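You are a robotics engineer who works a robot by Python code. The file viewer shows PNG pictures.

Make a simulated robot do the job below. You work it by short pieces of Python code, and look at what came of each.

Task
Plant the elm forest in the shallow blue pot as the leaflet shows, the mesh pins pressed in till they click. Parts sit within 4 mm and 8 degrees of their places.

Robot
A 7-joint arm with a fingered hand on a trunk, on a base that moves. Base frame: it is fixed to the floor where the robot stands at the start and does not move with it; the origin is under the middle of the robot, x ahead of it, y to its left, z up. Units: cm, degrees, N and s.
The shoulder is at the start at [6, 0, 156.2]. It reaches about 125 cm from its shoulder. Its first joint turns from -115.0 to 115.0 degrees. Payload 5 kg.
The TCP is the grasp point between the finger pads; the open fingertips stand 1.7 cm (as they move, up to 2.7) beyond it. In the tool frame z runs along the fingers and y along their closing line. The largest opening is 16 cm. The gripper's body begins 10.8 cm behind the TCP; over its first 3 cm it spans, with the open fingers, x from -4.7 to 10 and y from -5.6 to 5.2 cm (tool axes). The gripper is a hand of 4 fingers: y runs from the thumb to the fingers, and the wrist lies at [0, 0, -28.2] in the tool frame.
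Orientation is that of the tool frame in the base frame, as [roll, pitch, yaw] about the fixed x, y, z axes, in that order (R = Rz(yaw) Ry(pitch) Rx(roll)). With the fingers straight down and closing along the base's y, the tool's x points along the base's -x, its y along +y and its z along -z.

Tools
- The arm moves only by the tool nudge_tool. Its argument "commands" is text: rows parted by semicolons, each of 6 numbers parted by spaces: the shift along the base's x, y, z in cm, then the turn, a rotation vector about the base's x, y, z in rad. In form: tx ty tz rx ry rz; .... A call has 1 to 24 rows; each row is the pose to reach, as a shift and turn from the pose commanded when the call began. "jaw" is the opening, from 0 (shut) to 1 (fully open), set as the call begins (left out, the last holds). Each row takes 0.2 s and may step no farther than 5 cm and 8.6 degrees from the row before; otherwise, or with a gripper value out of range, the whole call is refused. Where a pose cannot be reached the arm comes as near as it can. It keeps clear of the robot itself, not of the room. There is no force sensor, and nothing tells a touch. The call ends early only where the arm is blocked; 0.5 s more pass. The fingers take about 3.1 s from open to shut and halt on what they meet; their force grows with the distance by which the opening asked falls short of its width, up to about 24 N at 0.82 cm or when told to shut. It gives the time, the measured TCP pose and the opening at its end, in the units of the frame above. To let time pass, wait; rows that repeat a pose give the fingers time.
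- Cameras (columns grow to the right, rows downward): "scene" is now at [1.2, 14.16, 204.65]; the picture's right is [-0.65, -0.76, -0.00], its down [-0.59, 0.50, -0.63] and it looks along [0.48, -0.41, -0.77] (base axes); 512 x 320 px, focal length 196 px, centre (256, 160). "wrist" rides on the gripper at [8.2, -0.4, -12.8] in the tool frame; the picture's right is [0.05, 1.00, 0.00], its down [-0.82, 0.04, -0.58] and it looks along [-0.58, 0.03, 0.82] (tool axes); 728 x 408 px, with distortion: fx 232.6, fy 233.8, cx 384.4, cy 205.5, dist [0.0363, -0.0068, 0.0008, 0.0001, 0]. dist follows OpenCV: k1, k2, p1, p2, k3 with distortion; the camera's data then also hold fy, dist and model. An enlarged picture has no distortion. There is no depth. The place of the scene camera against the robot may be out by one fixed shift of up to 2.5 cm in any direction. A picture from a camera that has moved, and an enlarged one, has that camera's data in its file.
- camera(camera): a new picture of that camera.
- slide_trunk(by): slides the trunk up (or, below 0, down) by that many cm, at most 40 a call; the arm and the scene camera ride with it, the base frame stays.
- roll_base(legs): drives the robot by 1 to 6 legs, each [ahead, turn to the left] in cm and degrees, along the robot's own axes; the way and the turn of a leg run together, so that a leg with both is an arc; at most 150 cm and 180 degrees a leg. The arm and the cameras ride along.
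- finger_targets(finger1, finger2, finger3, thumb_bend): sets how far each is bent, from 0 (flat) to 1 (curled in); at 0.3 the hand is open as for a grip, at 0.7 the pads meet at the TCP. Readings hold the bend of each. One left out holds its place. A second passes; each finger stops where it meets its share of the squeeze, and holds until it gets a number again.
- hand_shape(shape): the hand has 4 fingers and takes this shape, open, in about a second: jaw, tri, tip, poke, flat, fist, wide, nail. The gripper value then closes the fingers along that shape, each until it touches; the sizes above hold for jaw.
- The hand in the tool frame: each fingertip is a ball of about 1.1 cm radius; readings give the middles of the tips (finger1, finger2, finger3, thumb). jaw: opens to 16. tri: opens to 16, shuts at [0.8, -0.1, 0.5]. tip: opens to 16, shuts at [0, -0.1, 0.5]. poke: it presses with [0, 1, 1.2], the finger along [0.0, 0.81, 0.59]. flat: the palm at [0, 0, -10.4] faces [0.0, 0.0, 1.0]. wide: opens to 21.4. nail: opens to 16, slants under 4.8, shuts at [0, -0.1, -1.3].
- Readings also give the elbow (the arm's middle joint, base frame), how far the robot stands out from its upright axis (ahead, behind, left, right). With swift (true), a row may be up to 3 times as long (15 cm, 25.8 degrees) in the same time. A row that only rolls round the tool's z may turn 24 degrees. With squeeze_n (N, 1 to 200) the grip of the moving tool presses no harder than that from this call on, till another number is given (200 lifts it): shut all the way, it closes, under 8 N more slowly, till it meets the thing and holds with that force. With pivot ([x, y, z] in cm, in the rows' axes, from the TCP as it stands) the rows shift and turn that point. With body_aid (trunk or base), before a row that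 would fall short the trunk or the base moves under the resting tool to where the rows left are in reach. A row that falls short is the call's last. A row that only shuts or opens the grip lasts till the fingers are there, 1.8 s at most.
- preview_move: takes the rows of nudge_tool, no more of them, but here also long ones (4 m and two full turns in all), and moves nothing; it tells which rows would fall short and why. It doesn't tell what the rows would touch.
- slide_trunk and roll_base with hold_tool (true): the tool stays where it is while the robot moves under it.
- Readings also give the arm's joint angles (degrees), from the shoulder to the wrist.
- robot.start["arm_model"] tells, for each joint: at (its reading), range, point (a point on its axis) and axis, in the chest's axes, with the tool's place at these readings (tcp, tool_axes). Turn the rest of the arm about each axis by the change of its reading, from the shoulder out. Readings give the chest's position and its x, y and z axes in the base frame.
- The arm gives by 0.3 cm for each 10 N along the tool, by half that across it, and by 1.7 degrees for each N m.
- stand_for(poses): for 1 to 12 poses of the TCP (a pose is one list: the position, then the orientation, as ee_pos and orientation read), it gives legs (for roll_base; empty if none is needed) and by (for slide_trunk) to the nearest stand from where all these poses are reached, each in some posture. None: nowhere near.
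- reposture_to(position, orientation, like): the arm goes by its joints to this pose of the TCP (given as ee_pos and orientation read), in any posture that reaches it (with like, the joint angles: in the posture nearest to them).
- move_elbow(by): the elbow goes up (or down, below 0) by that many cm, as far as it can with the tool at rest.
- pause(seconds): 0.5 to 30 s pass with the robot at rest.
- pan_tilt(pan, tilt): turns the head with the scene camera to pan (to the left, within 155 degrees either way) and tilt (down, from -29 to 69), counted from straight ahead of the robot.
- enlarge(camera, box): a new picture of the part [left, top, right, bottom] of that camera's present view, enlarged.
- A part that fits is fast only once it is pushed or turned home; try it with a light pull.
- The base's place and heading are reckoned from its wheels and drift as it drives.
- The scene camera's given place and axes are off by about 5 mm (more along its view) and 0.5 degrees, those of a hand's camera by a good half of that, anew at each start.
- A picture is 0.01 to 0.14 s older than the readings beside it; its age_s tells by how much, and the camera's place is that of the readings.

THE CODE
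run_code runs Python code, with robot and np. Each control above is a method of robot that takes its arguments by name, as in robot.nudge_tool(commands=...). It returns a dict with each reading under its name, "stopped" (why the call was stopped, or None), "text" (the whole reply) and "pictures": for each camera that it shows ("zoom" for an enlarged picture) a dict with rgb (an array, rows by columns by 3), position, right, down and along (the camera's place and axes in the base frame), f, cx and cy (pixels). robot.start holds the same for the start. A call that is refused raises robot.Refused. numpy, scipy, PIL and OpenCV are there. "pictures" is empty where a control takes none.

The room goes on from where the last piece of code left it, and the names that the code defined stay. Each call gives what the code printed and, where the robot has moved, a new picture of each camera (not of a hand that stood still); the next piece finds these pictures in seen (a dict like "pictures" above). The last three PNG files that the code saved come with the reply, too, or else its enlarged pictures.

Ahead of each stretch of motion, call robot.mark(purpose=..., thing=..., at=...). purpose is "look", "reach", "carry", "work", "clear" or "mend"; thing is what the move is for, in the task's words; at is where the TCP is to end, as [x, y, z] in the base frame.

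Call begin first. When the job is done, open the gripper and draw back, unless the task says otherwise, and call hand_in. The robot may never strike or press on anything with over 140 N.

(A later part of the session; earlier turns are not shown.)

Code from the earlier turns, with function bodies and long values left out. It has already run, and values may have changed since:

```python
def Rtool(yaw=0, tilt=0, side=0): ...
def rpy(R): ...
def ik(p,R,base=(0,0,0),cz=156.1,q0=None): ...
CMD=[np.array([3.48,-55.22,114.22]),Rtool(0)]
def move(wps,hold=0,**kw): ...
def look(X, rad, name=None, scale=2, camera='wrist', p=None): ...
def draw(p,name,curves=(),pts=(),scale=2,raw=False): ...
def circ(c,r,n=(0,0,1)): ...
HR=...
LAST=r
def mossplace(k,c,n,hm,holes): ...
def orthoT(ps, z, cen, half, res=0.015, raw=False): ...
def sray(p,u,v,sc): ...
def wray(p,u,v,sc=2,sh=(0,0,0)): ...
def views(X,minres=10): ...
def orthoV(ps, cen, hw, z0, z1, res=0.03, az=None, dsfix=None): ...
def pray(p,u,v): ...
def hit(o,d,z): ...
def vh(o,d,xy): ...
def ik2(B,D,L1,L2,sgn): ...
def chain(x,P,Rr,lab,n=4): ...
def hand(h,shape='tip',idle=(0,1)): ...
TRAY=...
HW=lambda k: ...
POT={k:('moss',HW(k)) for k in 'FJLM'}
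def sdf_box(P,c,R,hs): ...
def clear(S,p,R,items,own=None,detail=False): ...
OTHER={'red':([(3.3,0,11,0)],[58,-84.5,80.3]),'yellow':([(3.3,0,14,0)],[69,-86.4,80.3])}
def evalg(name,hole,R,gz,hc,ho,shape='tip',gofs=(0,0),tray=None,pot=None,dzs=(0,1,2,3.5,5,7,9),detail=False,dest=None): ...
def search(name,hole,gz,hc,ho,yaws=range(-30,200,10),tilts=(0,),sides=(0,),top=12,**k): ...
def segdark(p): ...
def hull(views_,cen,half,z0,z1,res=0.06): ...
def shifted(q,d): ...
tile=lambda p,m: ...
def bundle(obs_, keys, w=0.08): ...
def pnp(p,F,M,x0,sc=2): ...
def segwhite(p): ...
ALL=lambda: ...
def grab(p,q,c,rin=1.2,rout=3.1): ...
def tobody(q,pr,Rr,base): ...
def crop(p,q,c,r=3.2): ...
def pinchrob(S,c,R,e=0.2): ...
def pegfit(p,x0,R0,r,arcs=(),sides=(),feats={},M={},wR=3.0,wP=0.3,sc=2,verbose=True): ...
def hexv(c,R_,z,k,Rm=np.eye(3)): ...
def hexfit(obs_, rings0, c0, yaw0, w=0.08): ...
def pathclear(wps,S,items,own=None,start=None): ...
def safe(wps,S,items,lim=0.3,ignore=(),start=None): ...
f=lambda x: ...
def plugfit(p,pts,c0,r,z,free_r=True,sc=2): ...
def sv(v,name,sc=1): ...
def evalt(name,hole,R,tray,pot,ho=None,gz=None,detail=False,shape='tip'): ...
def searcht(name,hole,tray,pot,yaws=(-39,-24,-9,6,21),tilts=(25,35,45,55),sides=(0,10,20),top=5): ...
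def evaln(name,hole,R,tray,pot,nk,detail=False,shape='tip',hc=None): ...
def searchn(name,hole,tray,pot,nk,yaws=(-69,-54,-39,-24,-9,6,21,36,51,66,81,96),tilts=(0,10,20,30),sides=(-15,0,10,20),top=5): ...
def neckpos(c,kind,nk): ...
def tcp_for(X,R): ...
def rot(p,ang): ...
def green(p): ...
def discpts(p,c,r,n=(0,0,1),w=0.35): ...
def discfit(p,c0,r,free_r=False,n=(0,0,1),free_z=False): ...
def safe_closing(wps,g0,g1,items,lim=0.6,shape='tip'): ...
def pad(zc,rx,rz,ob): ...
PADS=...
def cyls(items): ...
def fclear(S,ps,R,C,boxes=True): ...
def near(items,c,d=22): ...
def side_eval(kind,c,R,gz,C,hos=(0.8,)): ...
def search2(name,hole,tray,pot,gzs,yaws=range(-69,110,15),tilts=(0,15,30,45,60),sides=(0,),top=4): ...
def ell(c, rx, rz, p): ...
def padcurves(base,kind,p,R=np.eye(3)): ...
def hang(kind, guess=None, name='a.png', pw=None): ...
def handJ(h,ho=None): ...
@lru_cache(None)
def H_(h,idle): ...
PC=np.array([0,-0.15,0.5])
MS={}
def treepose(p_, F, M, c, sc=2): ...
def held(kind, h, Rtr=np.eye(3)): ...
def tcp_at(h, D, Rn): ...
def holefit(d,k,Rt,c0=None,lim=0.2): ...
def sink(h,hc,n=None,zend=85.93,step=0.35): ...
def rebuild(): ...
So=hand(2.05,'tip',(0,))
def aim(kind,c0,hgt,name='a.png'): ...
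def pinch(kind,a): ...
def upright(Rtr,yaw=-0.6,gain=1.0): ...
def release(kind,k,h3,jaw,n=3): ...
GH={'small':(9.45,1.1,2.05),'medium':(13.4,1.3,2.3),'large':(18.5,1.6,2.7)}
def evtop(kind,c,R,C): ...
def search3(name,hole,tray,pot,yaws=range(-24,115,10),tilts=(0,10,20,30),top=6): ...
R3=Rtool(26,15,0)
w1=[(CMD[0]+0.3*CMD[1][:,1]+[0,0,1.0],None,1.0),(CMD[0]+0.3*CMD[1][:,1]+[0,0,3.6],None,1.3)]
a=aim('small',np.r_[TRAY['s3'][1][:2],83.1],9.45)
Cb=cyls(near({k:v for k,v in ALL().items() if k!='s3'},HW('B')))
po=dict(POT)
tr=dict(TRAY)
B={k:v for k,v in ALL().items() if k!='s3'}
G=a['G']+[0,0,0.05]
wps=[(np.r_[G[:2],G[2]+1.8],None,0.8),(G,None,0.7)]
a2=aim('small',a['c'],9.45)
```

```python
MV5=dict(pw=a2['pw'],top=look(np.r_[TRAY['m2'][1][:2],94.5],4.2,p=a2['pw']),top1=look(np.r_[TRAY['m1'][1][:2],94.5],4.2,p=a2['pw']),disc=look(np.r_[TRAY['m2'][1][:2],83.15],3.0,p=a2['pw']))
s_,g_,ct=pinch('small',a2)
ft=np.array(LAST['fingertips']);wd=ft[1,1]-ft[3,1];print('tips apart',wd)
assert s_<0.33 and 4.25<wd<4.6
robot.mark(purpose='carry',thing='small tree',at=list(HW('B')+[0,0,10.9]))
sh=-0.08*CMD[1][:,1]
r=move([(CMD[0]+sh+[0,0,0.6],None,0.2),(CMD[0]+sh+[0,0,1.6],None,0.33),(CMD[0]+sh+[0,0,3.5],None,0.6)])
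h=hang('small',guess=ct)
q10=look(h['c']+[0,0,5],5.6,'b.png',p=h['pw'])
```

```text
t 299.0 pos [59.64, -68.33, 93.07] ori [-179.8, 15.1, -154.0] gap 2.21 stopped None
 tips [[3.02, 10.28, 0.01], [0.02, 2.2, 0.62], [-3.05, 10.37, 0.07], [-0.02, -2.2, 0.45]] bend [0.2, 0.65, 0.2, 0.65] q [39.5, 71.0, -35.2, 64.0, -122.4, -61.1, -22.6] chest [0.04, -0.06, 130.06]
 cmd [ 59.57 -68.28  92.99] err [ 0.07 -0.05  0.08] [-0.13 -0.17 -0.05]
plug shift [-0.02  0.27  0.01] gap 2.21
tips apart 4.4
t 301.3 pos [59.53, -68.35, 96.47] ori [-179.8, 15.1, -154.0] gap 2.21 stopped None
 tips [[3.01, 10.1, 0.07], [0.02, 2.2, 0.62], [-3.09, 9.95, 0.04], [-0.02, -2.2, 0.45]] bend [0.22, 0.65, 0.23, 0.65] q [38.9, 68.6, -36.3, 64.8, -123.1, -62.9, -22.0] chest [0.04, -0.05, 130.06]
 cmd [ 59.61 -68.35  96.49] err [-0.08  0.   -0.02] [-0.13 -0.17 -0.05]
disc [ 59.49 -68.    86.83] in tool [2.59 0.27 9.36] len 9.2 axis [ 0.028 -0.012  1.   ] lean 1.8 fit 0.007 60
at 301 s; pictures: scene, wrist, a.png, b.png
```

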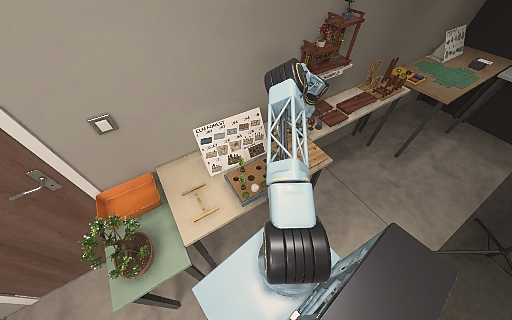

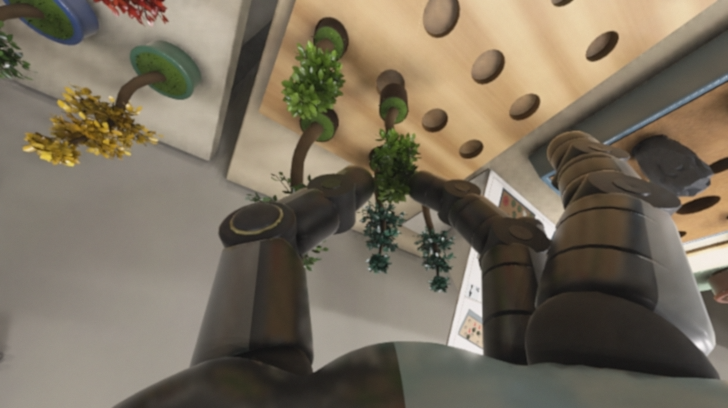

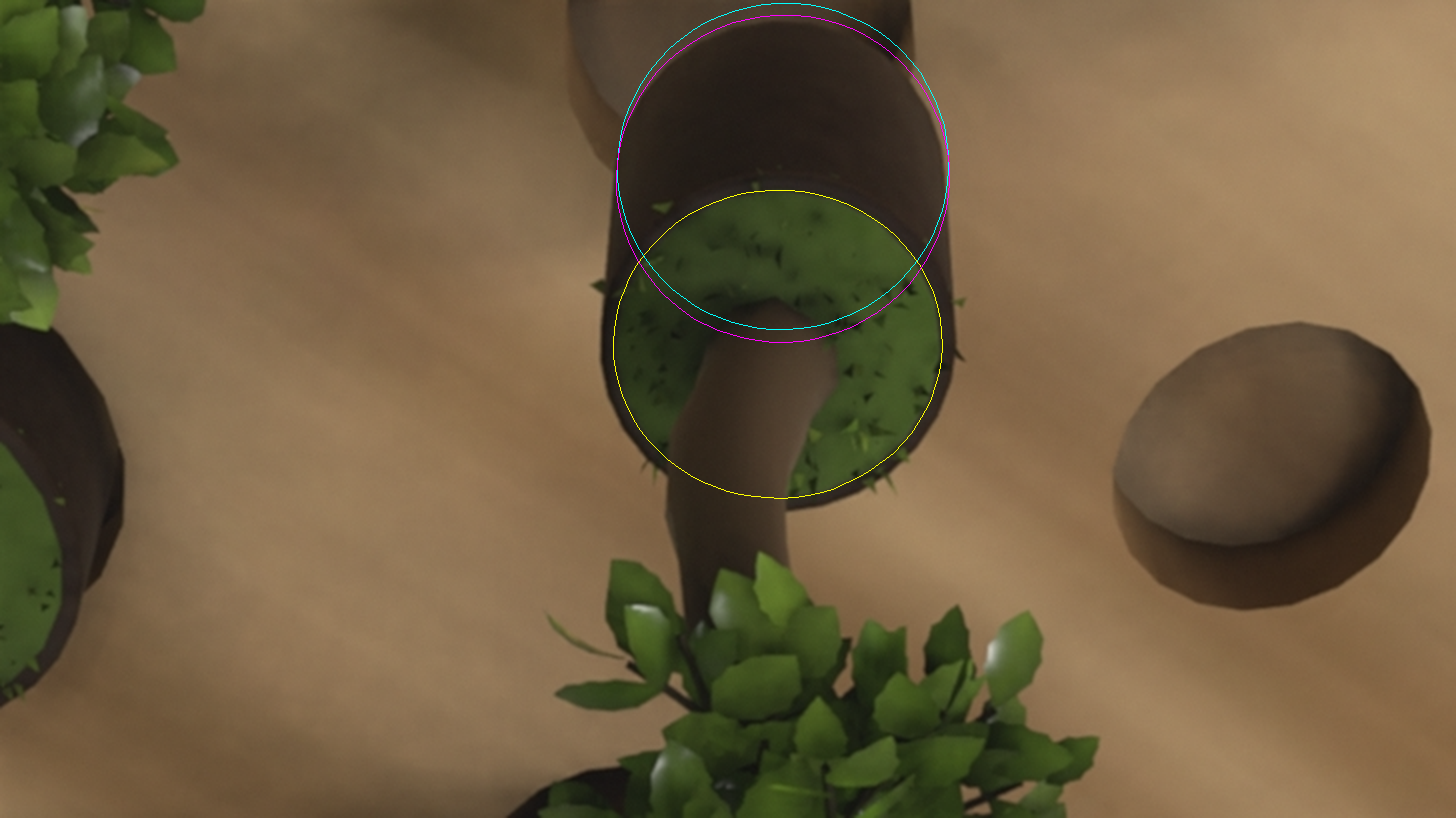

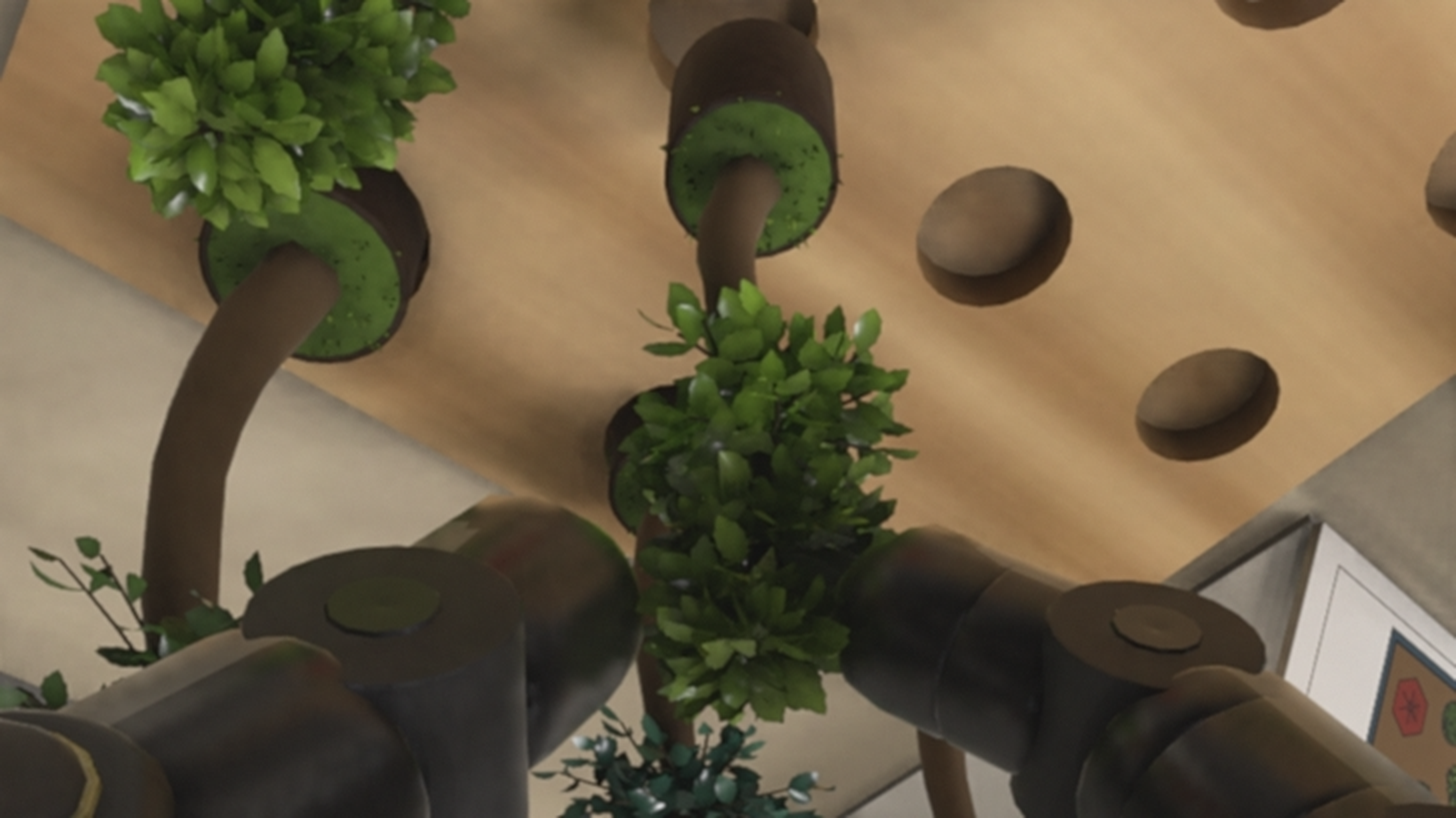

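```python
Rtr=treepose(q10,{'L1':(642,348),'L2':(672,283),'L3':(743,280),'L4':(875,309),'L5':(908,370),'T':(742,660)},MS,h['c'])
Rn=upright(Rtr);print(rpy(Rn).round(1))
S=np.vstack([hand(1.1),held('small',h,Rtr)])
items={k:v for k,v in ALL().items() if k!='s3'}
D=HW('B')+[0,0,3.3]
wps=[(tcp_at(h,[58.0,-61,88.6],Rn),None,1.7,3.0),(tcp_at(h,[57.2,-50,89.6],Rn),Rn,2.8,3.0),(tcp_at(h,D+[0.4,-3,0.9],Rn),Rn,2.5,1.5),(tcp_at(h,D,Rn),Rn,1.0)]
safe(wps,S,items,0.5)
r=move(wps)
h2=hang('small',guess=h['ct'])
hc=holefit(h2['d'],'B',h2['Rt'])
draw(h2['d'],'a.png',[circ(h2['c'],1.242,h2['n']),circ(h2['c']-2.5*h2['n'],1.34,h2['n']),circ(hc,HR['B'])])
```

```text
tree rpy [0.9 0.4 2.3] axis [ 0.007 -0.015  1.   ] res 0.35 dd 0.01
[-179.    15.  -156.6]
15 rows [('pot', (0.53, 7, 14)), ('big', (2.21, 1, 0)), ('G', (2.43, 7, 13)), ('tray', (2.52, 7, 0)), ('F', (2.88, 7, 14))]
t 304.8 pos [56.54, -39.53, 97.9] ori [-179.1, 14.9, -156.8] gap 2.17 stopped None
 tips [[3.01, 10.1, 0.07], [0.02, 2.2, 0.62], [-3.09, 9.95, 0.04], [-0.02, -2.2, 0.45]] bend [0.22, 0.65, 0.23, 0.65] q [18.7, 46.8, -32.1, 112.3, -111.8, -39.0, -33.4] chest [0.04, 0.04, 130.29]
 cmd [ 56.48 -39.45  97.97] err [ 0.06 -0.08 -0.07] [ 0.04  0.12 -0.15]
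disc [ 56.36 -39.33  88.2 ] in tool [2.55 0.25 9.39] len 9.21 axis [ 0.019 -0.001  1.   ] lean 1.1 fit 0.005 58
hole [ 56.42 -39.16  85.  ] vs model [-0.03  0.08  0.  ] 0.008
at 305 s; pictures: scene, wrist, a.png
```

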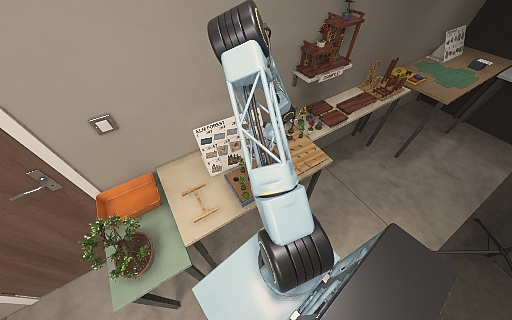

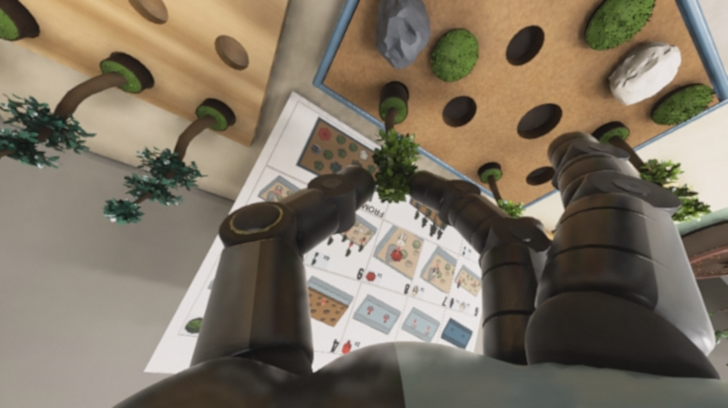

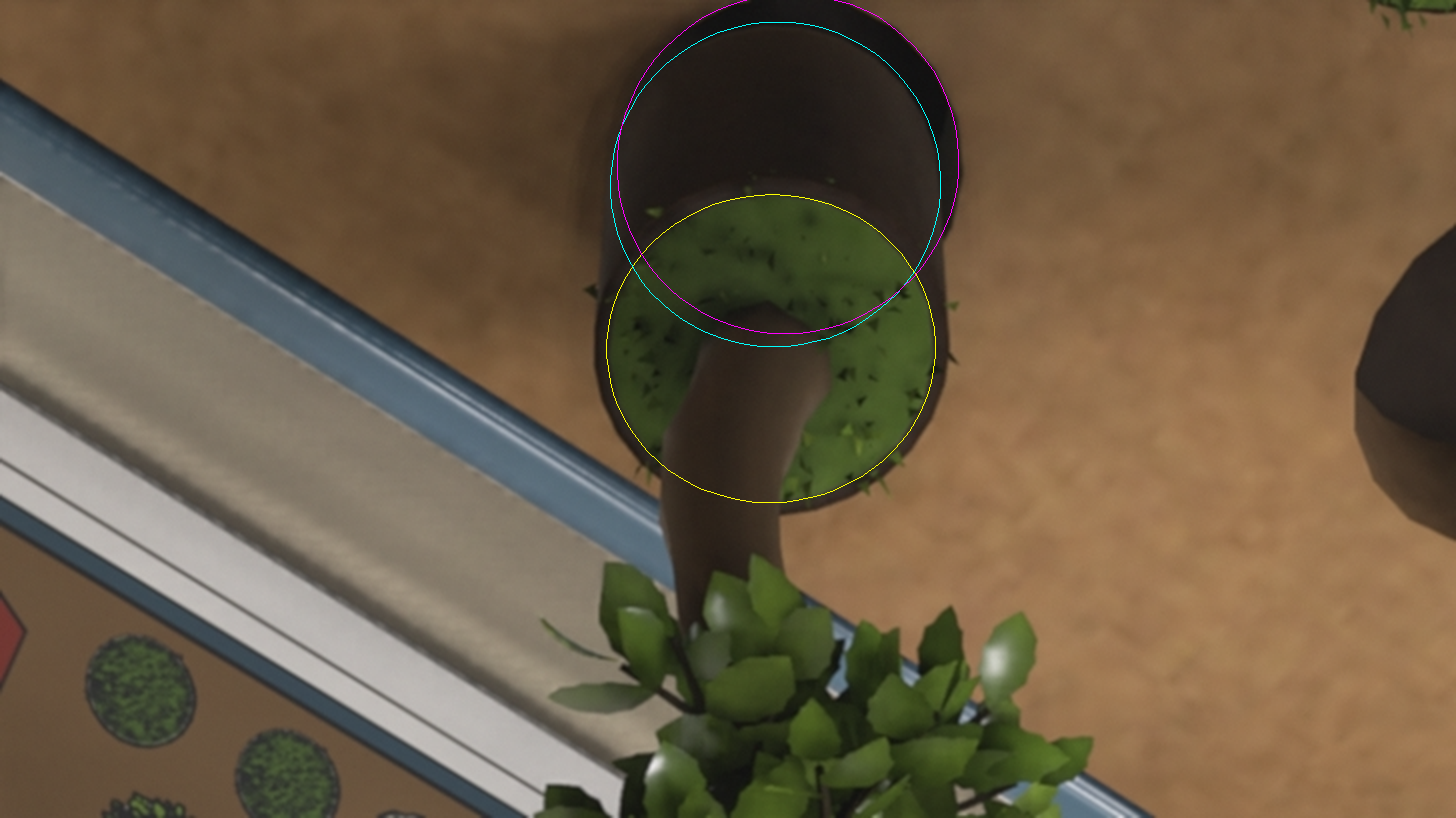

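```python
MV6=dict(pw=h2['pw'],top1=look(np.r_[TRAY['m1'][1][:2],94.5],4.2,p=h2['pw']),disc1=look(np.r_[TRAY['m1'][1][:2],83.15],3.0,p=h2['pw']))
r=move(sink(h2,hc,[0.003,0.0,1],zend=85.92))
h3=hang('small',guess=h2['ct'],name=None)
assert np.linalg.norm((h3['ct']-h2['ct'])[:2])<0.3 and h3['c'][2]<86.15
cB,qB,pw=release('small','B',h3,0.26)
```

```text
corr [0.07 0.17 0.  ] down -2.28
t 306.5 pos [56.6, -39.38, 95.71] ori [-179.2, 14.9, -156.8] gap 2.2 stopped None
 tips [[3.01, 10.1, 0.07], [0.02, 2.2, 0.62], [-3.09, 9.95, 0.04], [-0.02, -2.2, 0.45]] bend [0.22, 0.65, 0.23, 0.65] q [19.6, 48.8, -30.5, 112.1, -109.4, -37.8, -35.5] chest [0.05, 0.05, 130.29]
 cmd [ 56.55 -39.28  95.69] err [ 0.05 -0.1   0.02] [ 0.13  0.16 -0.13]
disc [ 56.44 -39.19  85.92] in tool [2.53 0.25 9.4 ] len 9.22 axis [ 0.018 -0.002  1.   ] lean 1.0 fit 0.006 60
t 308.2 pos [56.58, -39.38, 95.67] ori [-179.1, 14.9, -156.8] gap 4.15 stopped None
 tips [[3.01, 12.42, -1.5], [0.01, 3.05, 0.67], [-3.03, 12.38, -1.43], [-0.01, -3.27, 0.44]] bend [0.02, 0.6, 0.02, 0.6] q [19.6, 48.8, -30.5, 112.1, -109.4, -37.8, -35.6] chest [0.03, 0.05, 130.29]
 cmd [ 56.55 -39.28  95.69] err [ 0.03 -0.1  -0.02] [ 0.04  0.12 -0.15]
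disc [ 56.48 -39.15  85.85]
hole [ 56.35 -39.26  85.  ] vs model [-0.09 -0.02  0.  ] 0.007
at 308 s; pictures: scene, wrist, a.png
```

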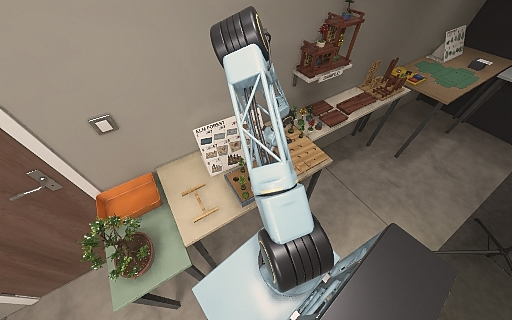

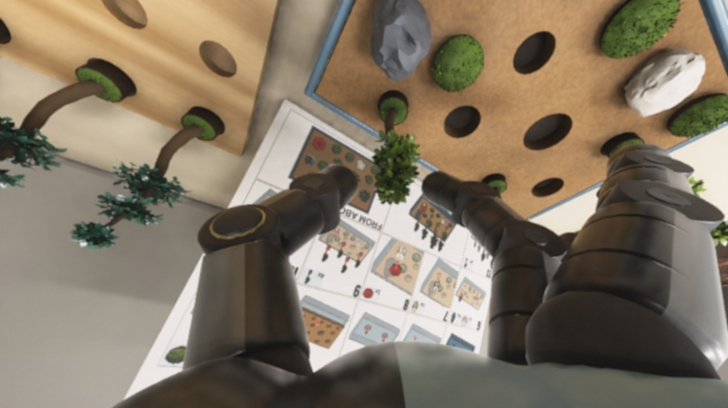

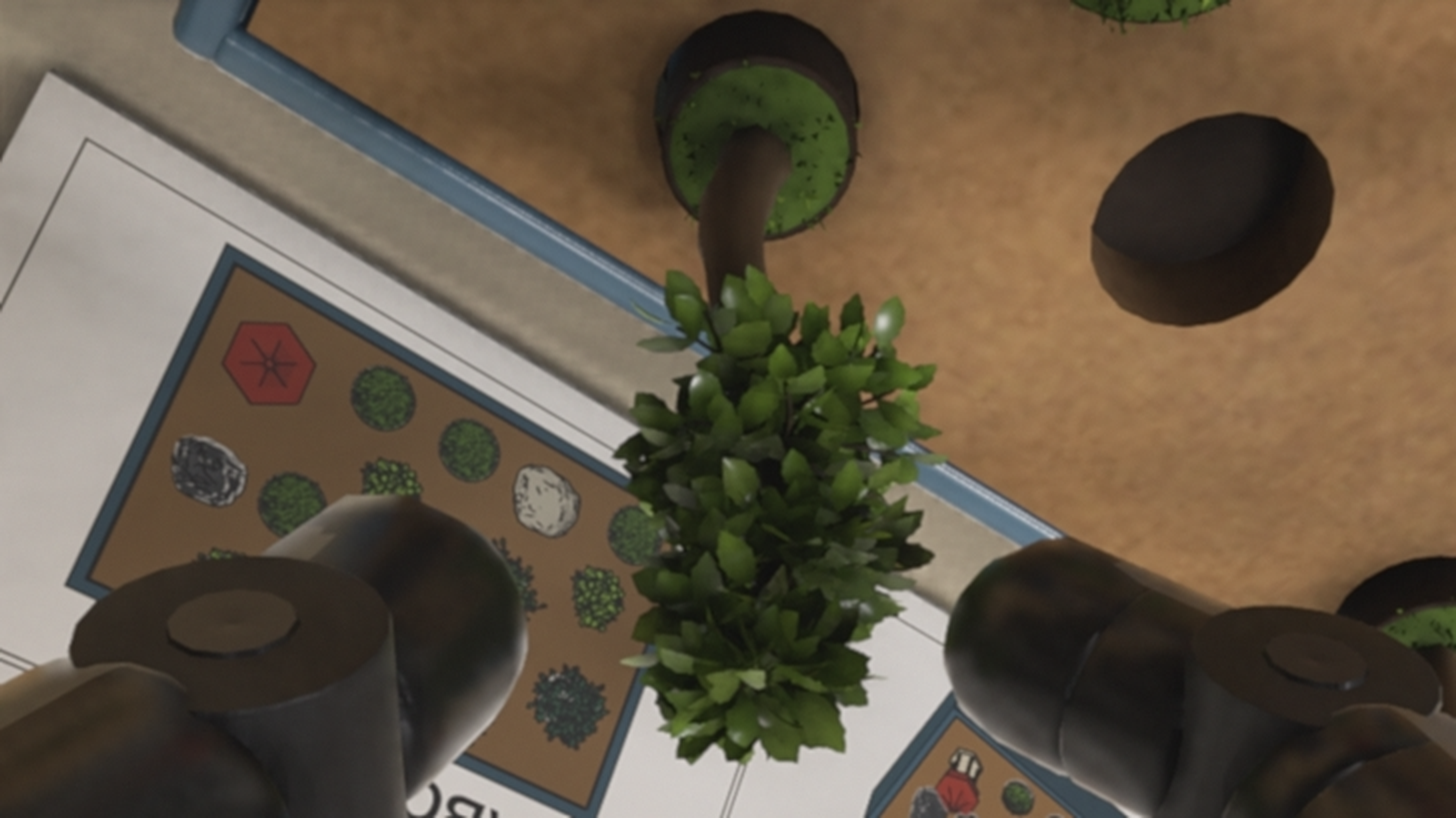

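```python
treepose(qB,{'L1':(638,344),'L2':(670,270),'L3':(749,266),'L4':(897,296),'L5':(935,367),'T':(748,695)},MS,cB)
POT['B']=('small',HW('B')-[0,0,0.6]);del TRAY['s3']
TRAY['s4']=('small',[58.68,-74.85,81.65])
R4=Rtool(31,12,0)
w1=[(CMD[0]+0.3*CMD[1][:,1]+[0,0,1.0],None,1.0),(CMD[0]+0.3*CMD[1][:,1]+[0,0,3.6],None,1.3)]
safe(w1,So,ALL(),0.3)
G=np.array(TRAY['s4'][1])+[0,0,1.5+9.45]-R4@PC
wps=[(np.array([56.0,-55,99.5]),R4,4.0,4.0),(G+[-1.5,4.0,4.8],R4,3.5,2.5),(G+[0,0,3.0],R4,1.6)]
safe(wps,So,ALL(),0.8,start=[w1[-1][0],CMD[1]])
r=move(w1)
robot.mark(purpose='reach',thing='small tree',at=list(G))
r=move(wps)
a=aim('small',np.r_[TRAY['s4'][1][:2],83.1],9.45)
```

```text
tree rpy [ 0.2  0.1 -0.4] axis [ 0.001 -0.003  1.   ] res 0.55 dd -0.09
4 rows [('B', (0.62, 2, 0)), ('A', (4.45, 3, 0)), ('G', (5.28, 2, 0)), ('F', (8.5, 2, 0)), ('H', (8.63, 3, 0))]
12 rows [('B', (1.31, 2, 0)), ('s4', (1.61, 1, 10)), ('big', (3.61, 1, 10)), ('red', (4.73, 1, 11)), ('G', (6.38, 2, 1))]
t 309.5 pos [56.51, -39.14, 99.07] ori [-179.1, 14.9, -156.8] gap 4.15 stopped None
 tips [[3.0, 12.39, -1.48], [0.01, 3.05, 0.67], [-2.96, 12.37, -1.52], [-0.01, -3.27, 0.44]] bend [0.02, 0.6, 0.02, 0.6] q [17.6, 45.6, -33.0, 113.0, -112.8, -39.5, -32.3] chest [0.03, 0.04, 130.29]
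 cmd [ 56.43 -39.01  99.28] err [ 0.08 -0.13 -0.21] [ 0.04  0.12 -0.15]
t 312.4 pos [58.33, -74.69, 96.06] ori [180.0, 12.2, -149.0] gap 4.15 stopped None
 tips [[3.0, 12.39, -1.48], [0.01, 3.05, 0.67], [-2.96, 12.37, -1.52], [-0.01, -3.27, 0.44]] bend [0.02, 0.6, 0.02, 0.6] q [44.8, 75.9, -38.0, 47.7, -127.0, -70.1, -20.2] chest [0.03, 0.04, 130.28]
 cmd [ 58.51 -74.77  96.09] err [-0.18  0.08 -0.03] [ 0.1  -0.17  0.  ]
disc [ 58.71 -74.89  83.06] free z 83.07 n 52 grip point from pinch (tool) [ 0.54 -0.17  2.95]
at 312 s; pictures: scene, wrist, a.png
```

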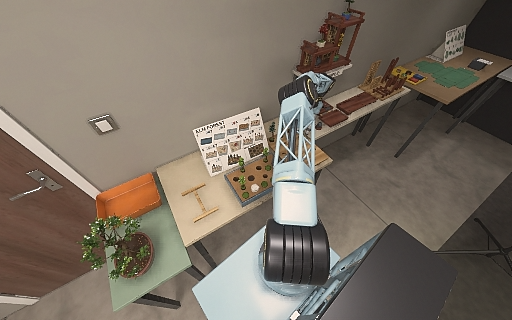

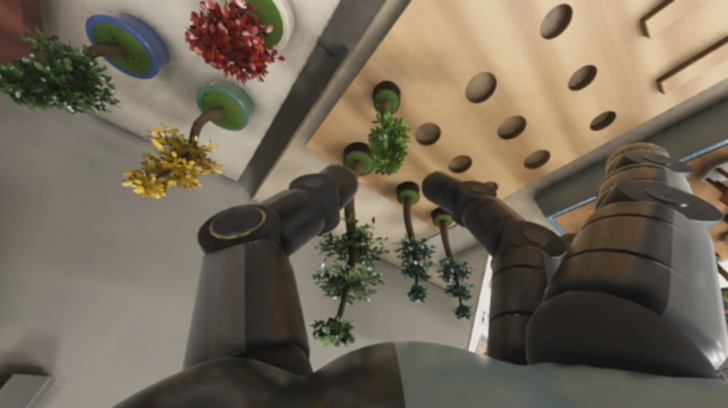

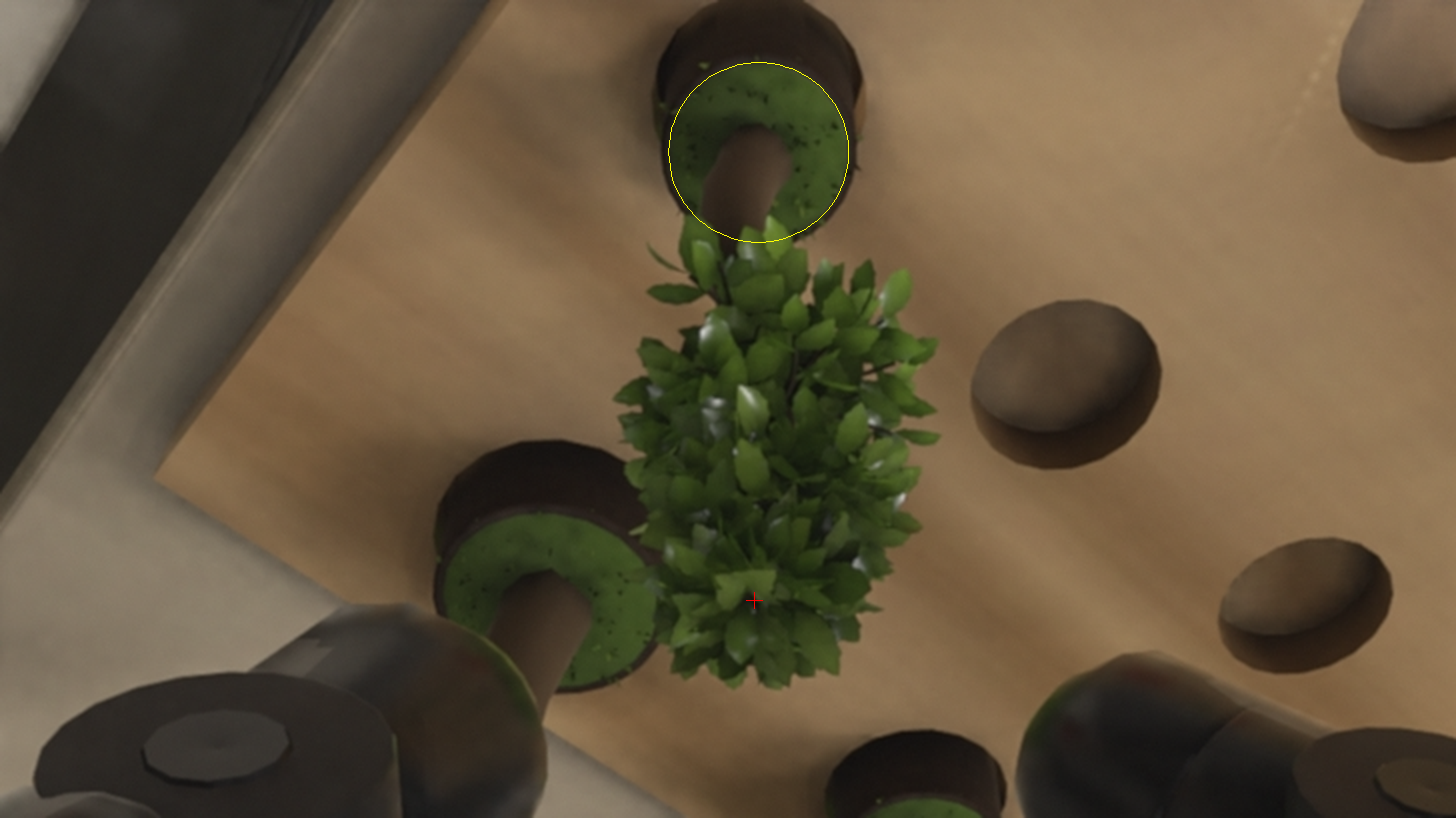

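```python
BV4=dict(pw=a['pw'],disc=look(np.r_[TRAY['big'][1][:2],83.15],3.5,p=a['pw']),top=look(np.r_[TRAY['big'][1][:2],101.5],2.6,p=a['pw']),mid=look(np.r_[TRAY['big'][1][:2],97.5],5.5,p=a['pw']))
PC=np.array([0,0.08,0.5])
B={k:v for k,v in ALL().items() if k!='s4'}
G=a['G']+[0,0,0.03]-0.12*CMD[1][:,1]
wps=[(np.r_[G[:2],G[2]+1.8],None,0.8),(G,None,0.7)]
safe(wps,So,B,0.6)
r=move(wps)
a2=aim('small',a['c'],9.45)
```

```text
5 rows [('red', (2.86, 1, 4)), ('big', (3.7, 1, 1)), ('yellow', (5.72, 1, 4)), ('tray', (9.86, 2, 4)), ('m2', (10.19, 2, 4))]
t 313.8 pos [58.74, -75.03, 93.05] ori [-179.8, 12.1, -149.0] gap 4.15 stopped None
 tips [[3.0, 12.39, -1.48], [0.01, 3.05, 0.67], [-2.96, 12.37, -1.52], [-0.01, -3.27, 0.44]] bend [0.02, 0.6, 0.02, 0.6] q [45.4, 78.6, -37.7, 45.4, -126.2, -69.2, -19.8] chest [0.02, 0.03, 130.27]
 cmd [ 58.74 -74.97  93.12] err [ 0.   -0.06 -0.07] [-0.12 -0.19 -0.04]
disc [ 58.77 -74.85  83.03] free z 83.01 n 55 grip point from pinch (tool) [0.08 0.02 0.05]
at 314 s; pictures: scene, wrist, a.png
```

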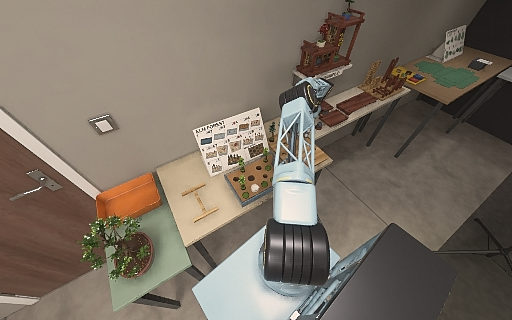

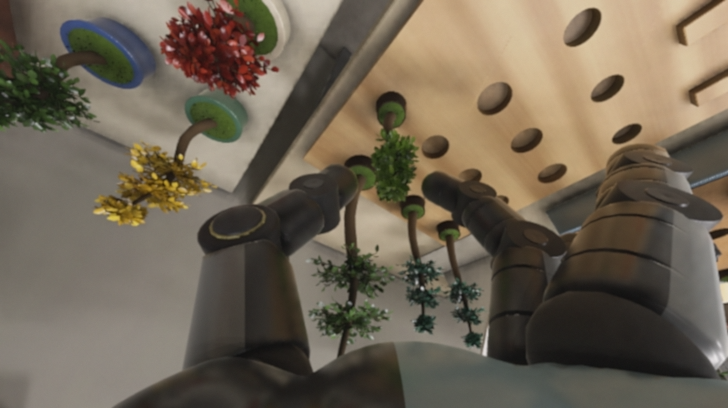

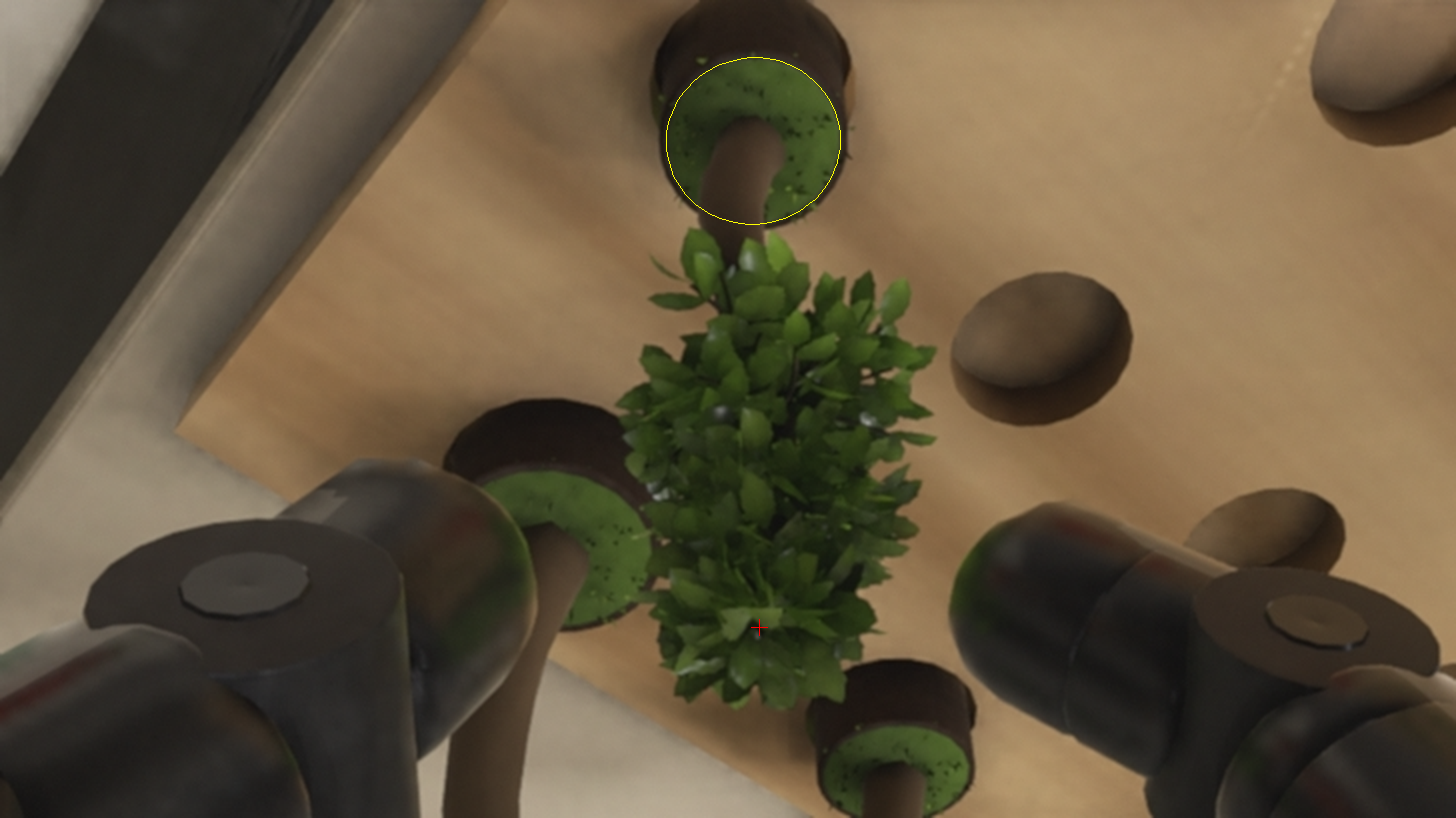

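```python
s_,g_,ct=pinch('small',a2)
ft=np.array(LAST['fingertips']);wd=ft[1,1]-ft[3,1];print('tips apart',wd)
assert s_<0.33 and 4.25<wd<4.6
robot.mark(purpose='carry',thing='small tree',at=list(HW('I')+[0,0,10.9]))
r=move([(CMD[0]+[0,0,0.6],None,0.2),(CMD[0]+[0,0,1.6],None,0.33),(CMD[0]+[0,0,3.5],None,0.6)])
h=hang('small',guess=ct,name=None)
q10=look(h['c']+[0,0,5],5.6,'b.png',p=h['pw'])
BV5=dict(pw=h['pw'],disc=look(np.r_[TRAY['big'][1][:2],83.15],3.5,p=h['pw']),top=look(np.r_[TRAY['big'][1][:2],101.5],2.6,p=h['pw']))
```

```text
t 315.9 pos [58.76, -75.03, 93.04] ori [-179.8, 12.2, -149.0] gap 2.09 stopped None
 tips [[3.06, 10.24, 0.1], [0.0, 2.04, 0.59], [-3.01, 10.39, 0.01], [0.09, -2.33, 0.35]] bend [0.21, 0.65, 0.2, 0.65] q [45.4, 78.5, -37.7, 45.6, -126.2, -69.1, -19.9] chest [0.03, 0.02, 130.27]
 cmd [ 58.74 -74.97  93.12] err [ 0.02 -0.06 -0.08] [-0.06 -0.27 -0.04]
plug shift [ 0.    0.22 -0.  ] gap 2.09
tips apart 4.37
t 318.3 pos [58.67, -74.97, 96.64] ori [-179.8, 12.1, -149.0] gap 2.08 stopped None
 tips [[3.01, 10.08, 0.13], [0.0, 2.04, 0.59], [-3.02, 10.08, 0.13], [0.09, -2.33, 0.35]] bend [0.22, 0.65, 0.22, 0.65] q [44.8, 76.1, -38.6, 46.7, -126.5, -70.8, -19.7] chest [0.03, 0.03, 130.27]
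 cmd [ 58.74 -74.97  96.62] err [-0.07 -0.    0.02] [-0.12 -0.19 -0.04]
disc [ 58.48 -74.55  86.68] in tool [2.1  0.45 9.62] len 9.4 axis [ 0.041 -0.042  0.998] lean 3.4 fit 0.007 60
at 318 s; pictures: scene, wrist, b.png
```

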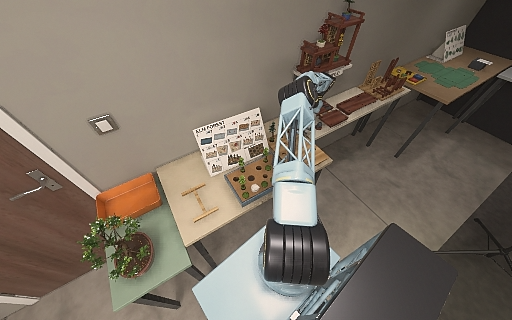

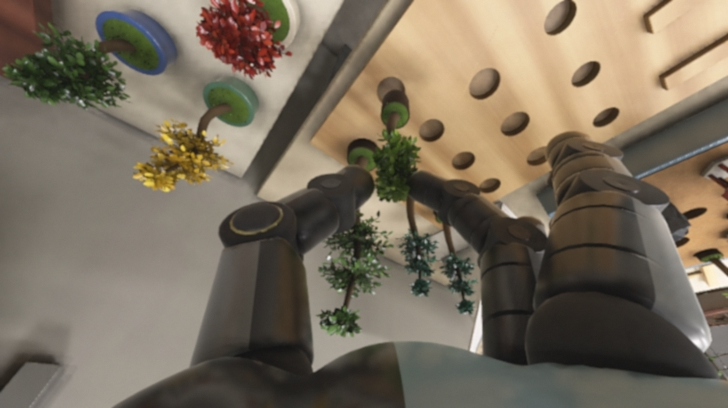

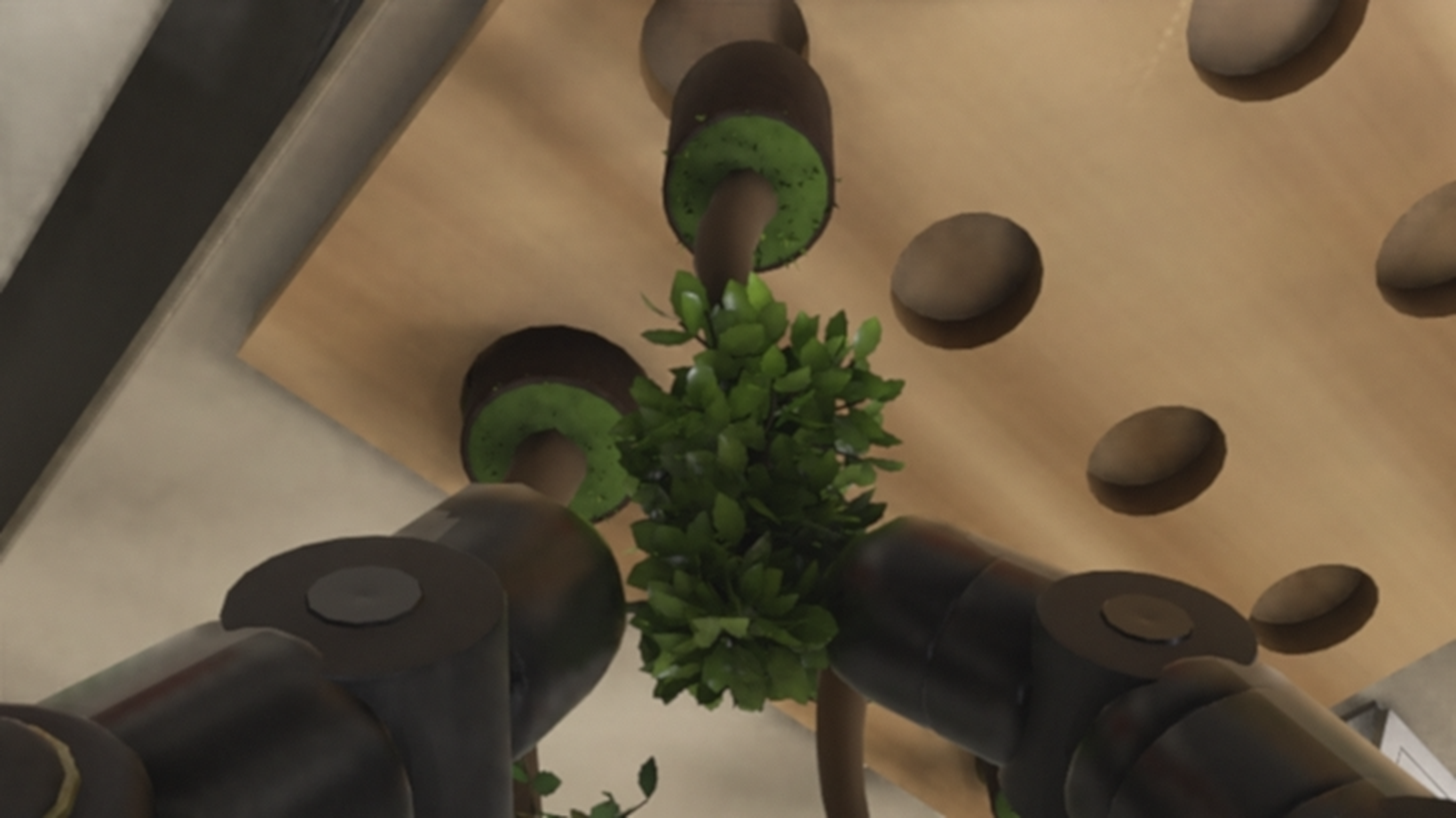

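```python
Rtr=treepose(q10,{'L1':(641,335),'L2':(679,270),'L3':(752,272),'L4':(874,319),'L5':(904,382),'T':(730,642)},MS,h['c'])
Rn=upright(Rtr);print(rpy(Rn).round(1))
S=np.vstack([hand(1.1),held('small',h,Rtr)])
items={k:v for k,v in ALL().items() if k!='s4'}
D=HW('I')+[0,0,3.3]
wps=[(tcp_at(h,[56.5,-68,89.5],Rn),None,1.7,3.0),(tcp_at(h,[52.0,-49,96.3],Rn),Rn,3.0,3.0),(tcp_at(h,[49.3,-36.5,96.3],Rn),Rn,3.0,2.5),(tcp_at(h,D+[0.1,-0.4,3.5],Rn),Rn,2.2,1.5),(tcp_at(h,D,Rn),Rn,1.1)]
safe(wps,S,items,0.5)
r=move(wps)
h2=hang('small',guess=h['ct'])
dd=look(HW('I')+[0,0,1.5],3.2,p=h2['pw'])
hc=holefit(dd,'I',h2['Rt'])
draw(dd,'a.png',[circ(h2['c'],1.242),circ(h2['c']-[0,0,2.5],1.34),circ(hc,HR['I'])])
q11=look(h2['c']+[0,0,5],5.6,'b.png',p=h2['pw'])
```

```text
tree rpy [1.9 1.  1.6] axis [ 0.018 -0.032  0.999] res 0.38 dd 0.0
[-177.8   11.9 -150.7]
22 rows [('pot', (0.68, 7, 21)), ('G', (1.41, 7, 15)), ('M', (2.15, 7, 21)), ('tray', (2.58, 7, 0)), ('F', (2.59, 7, 21))]
t 323.1 pos [48.12, -31.39, 98.12] ori [-177.9, 11.9, -150.8] gap 2.07 stopped None
 tips [[3.01, 10.08, 0.13], [0.0, 2.04, 0.59], [-3.02, 10.08, 0.13], [-0.06, -2.25, 0.4]] bend [0.22, 0.65, 0.22, 0.65] q [16.8, 39.1, -29.7, 128.5, -106.7, -29.9, -47.8] chest [0.14, -0.11, 130.31]
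 cmd [ 48.12 -31.43  98.26] err [ 0.    0.04 -0.14] [ 0.05  0.05 -0.1 ]
disc [ 47.95 -31.19  88.34] in tool [2.06 0.47 9.61] len 9.36 axis [ 0.022 -0.012  1.   ] lean 1.4 fit 0.008 61
hole [ 48.01 -31.3   85.  ] vs model [-0.03  0.03  0.  ] 0.008
at 323 s; pictures: scene, wrist, a.png, b.png
```

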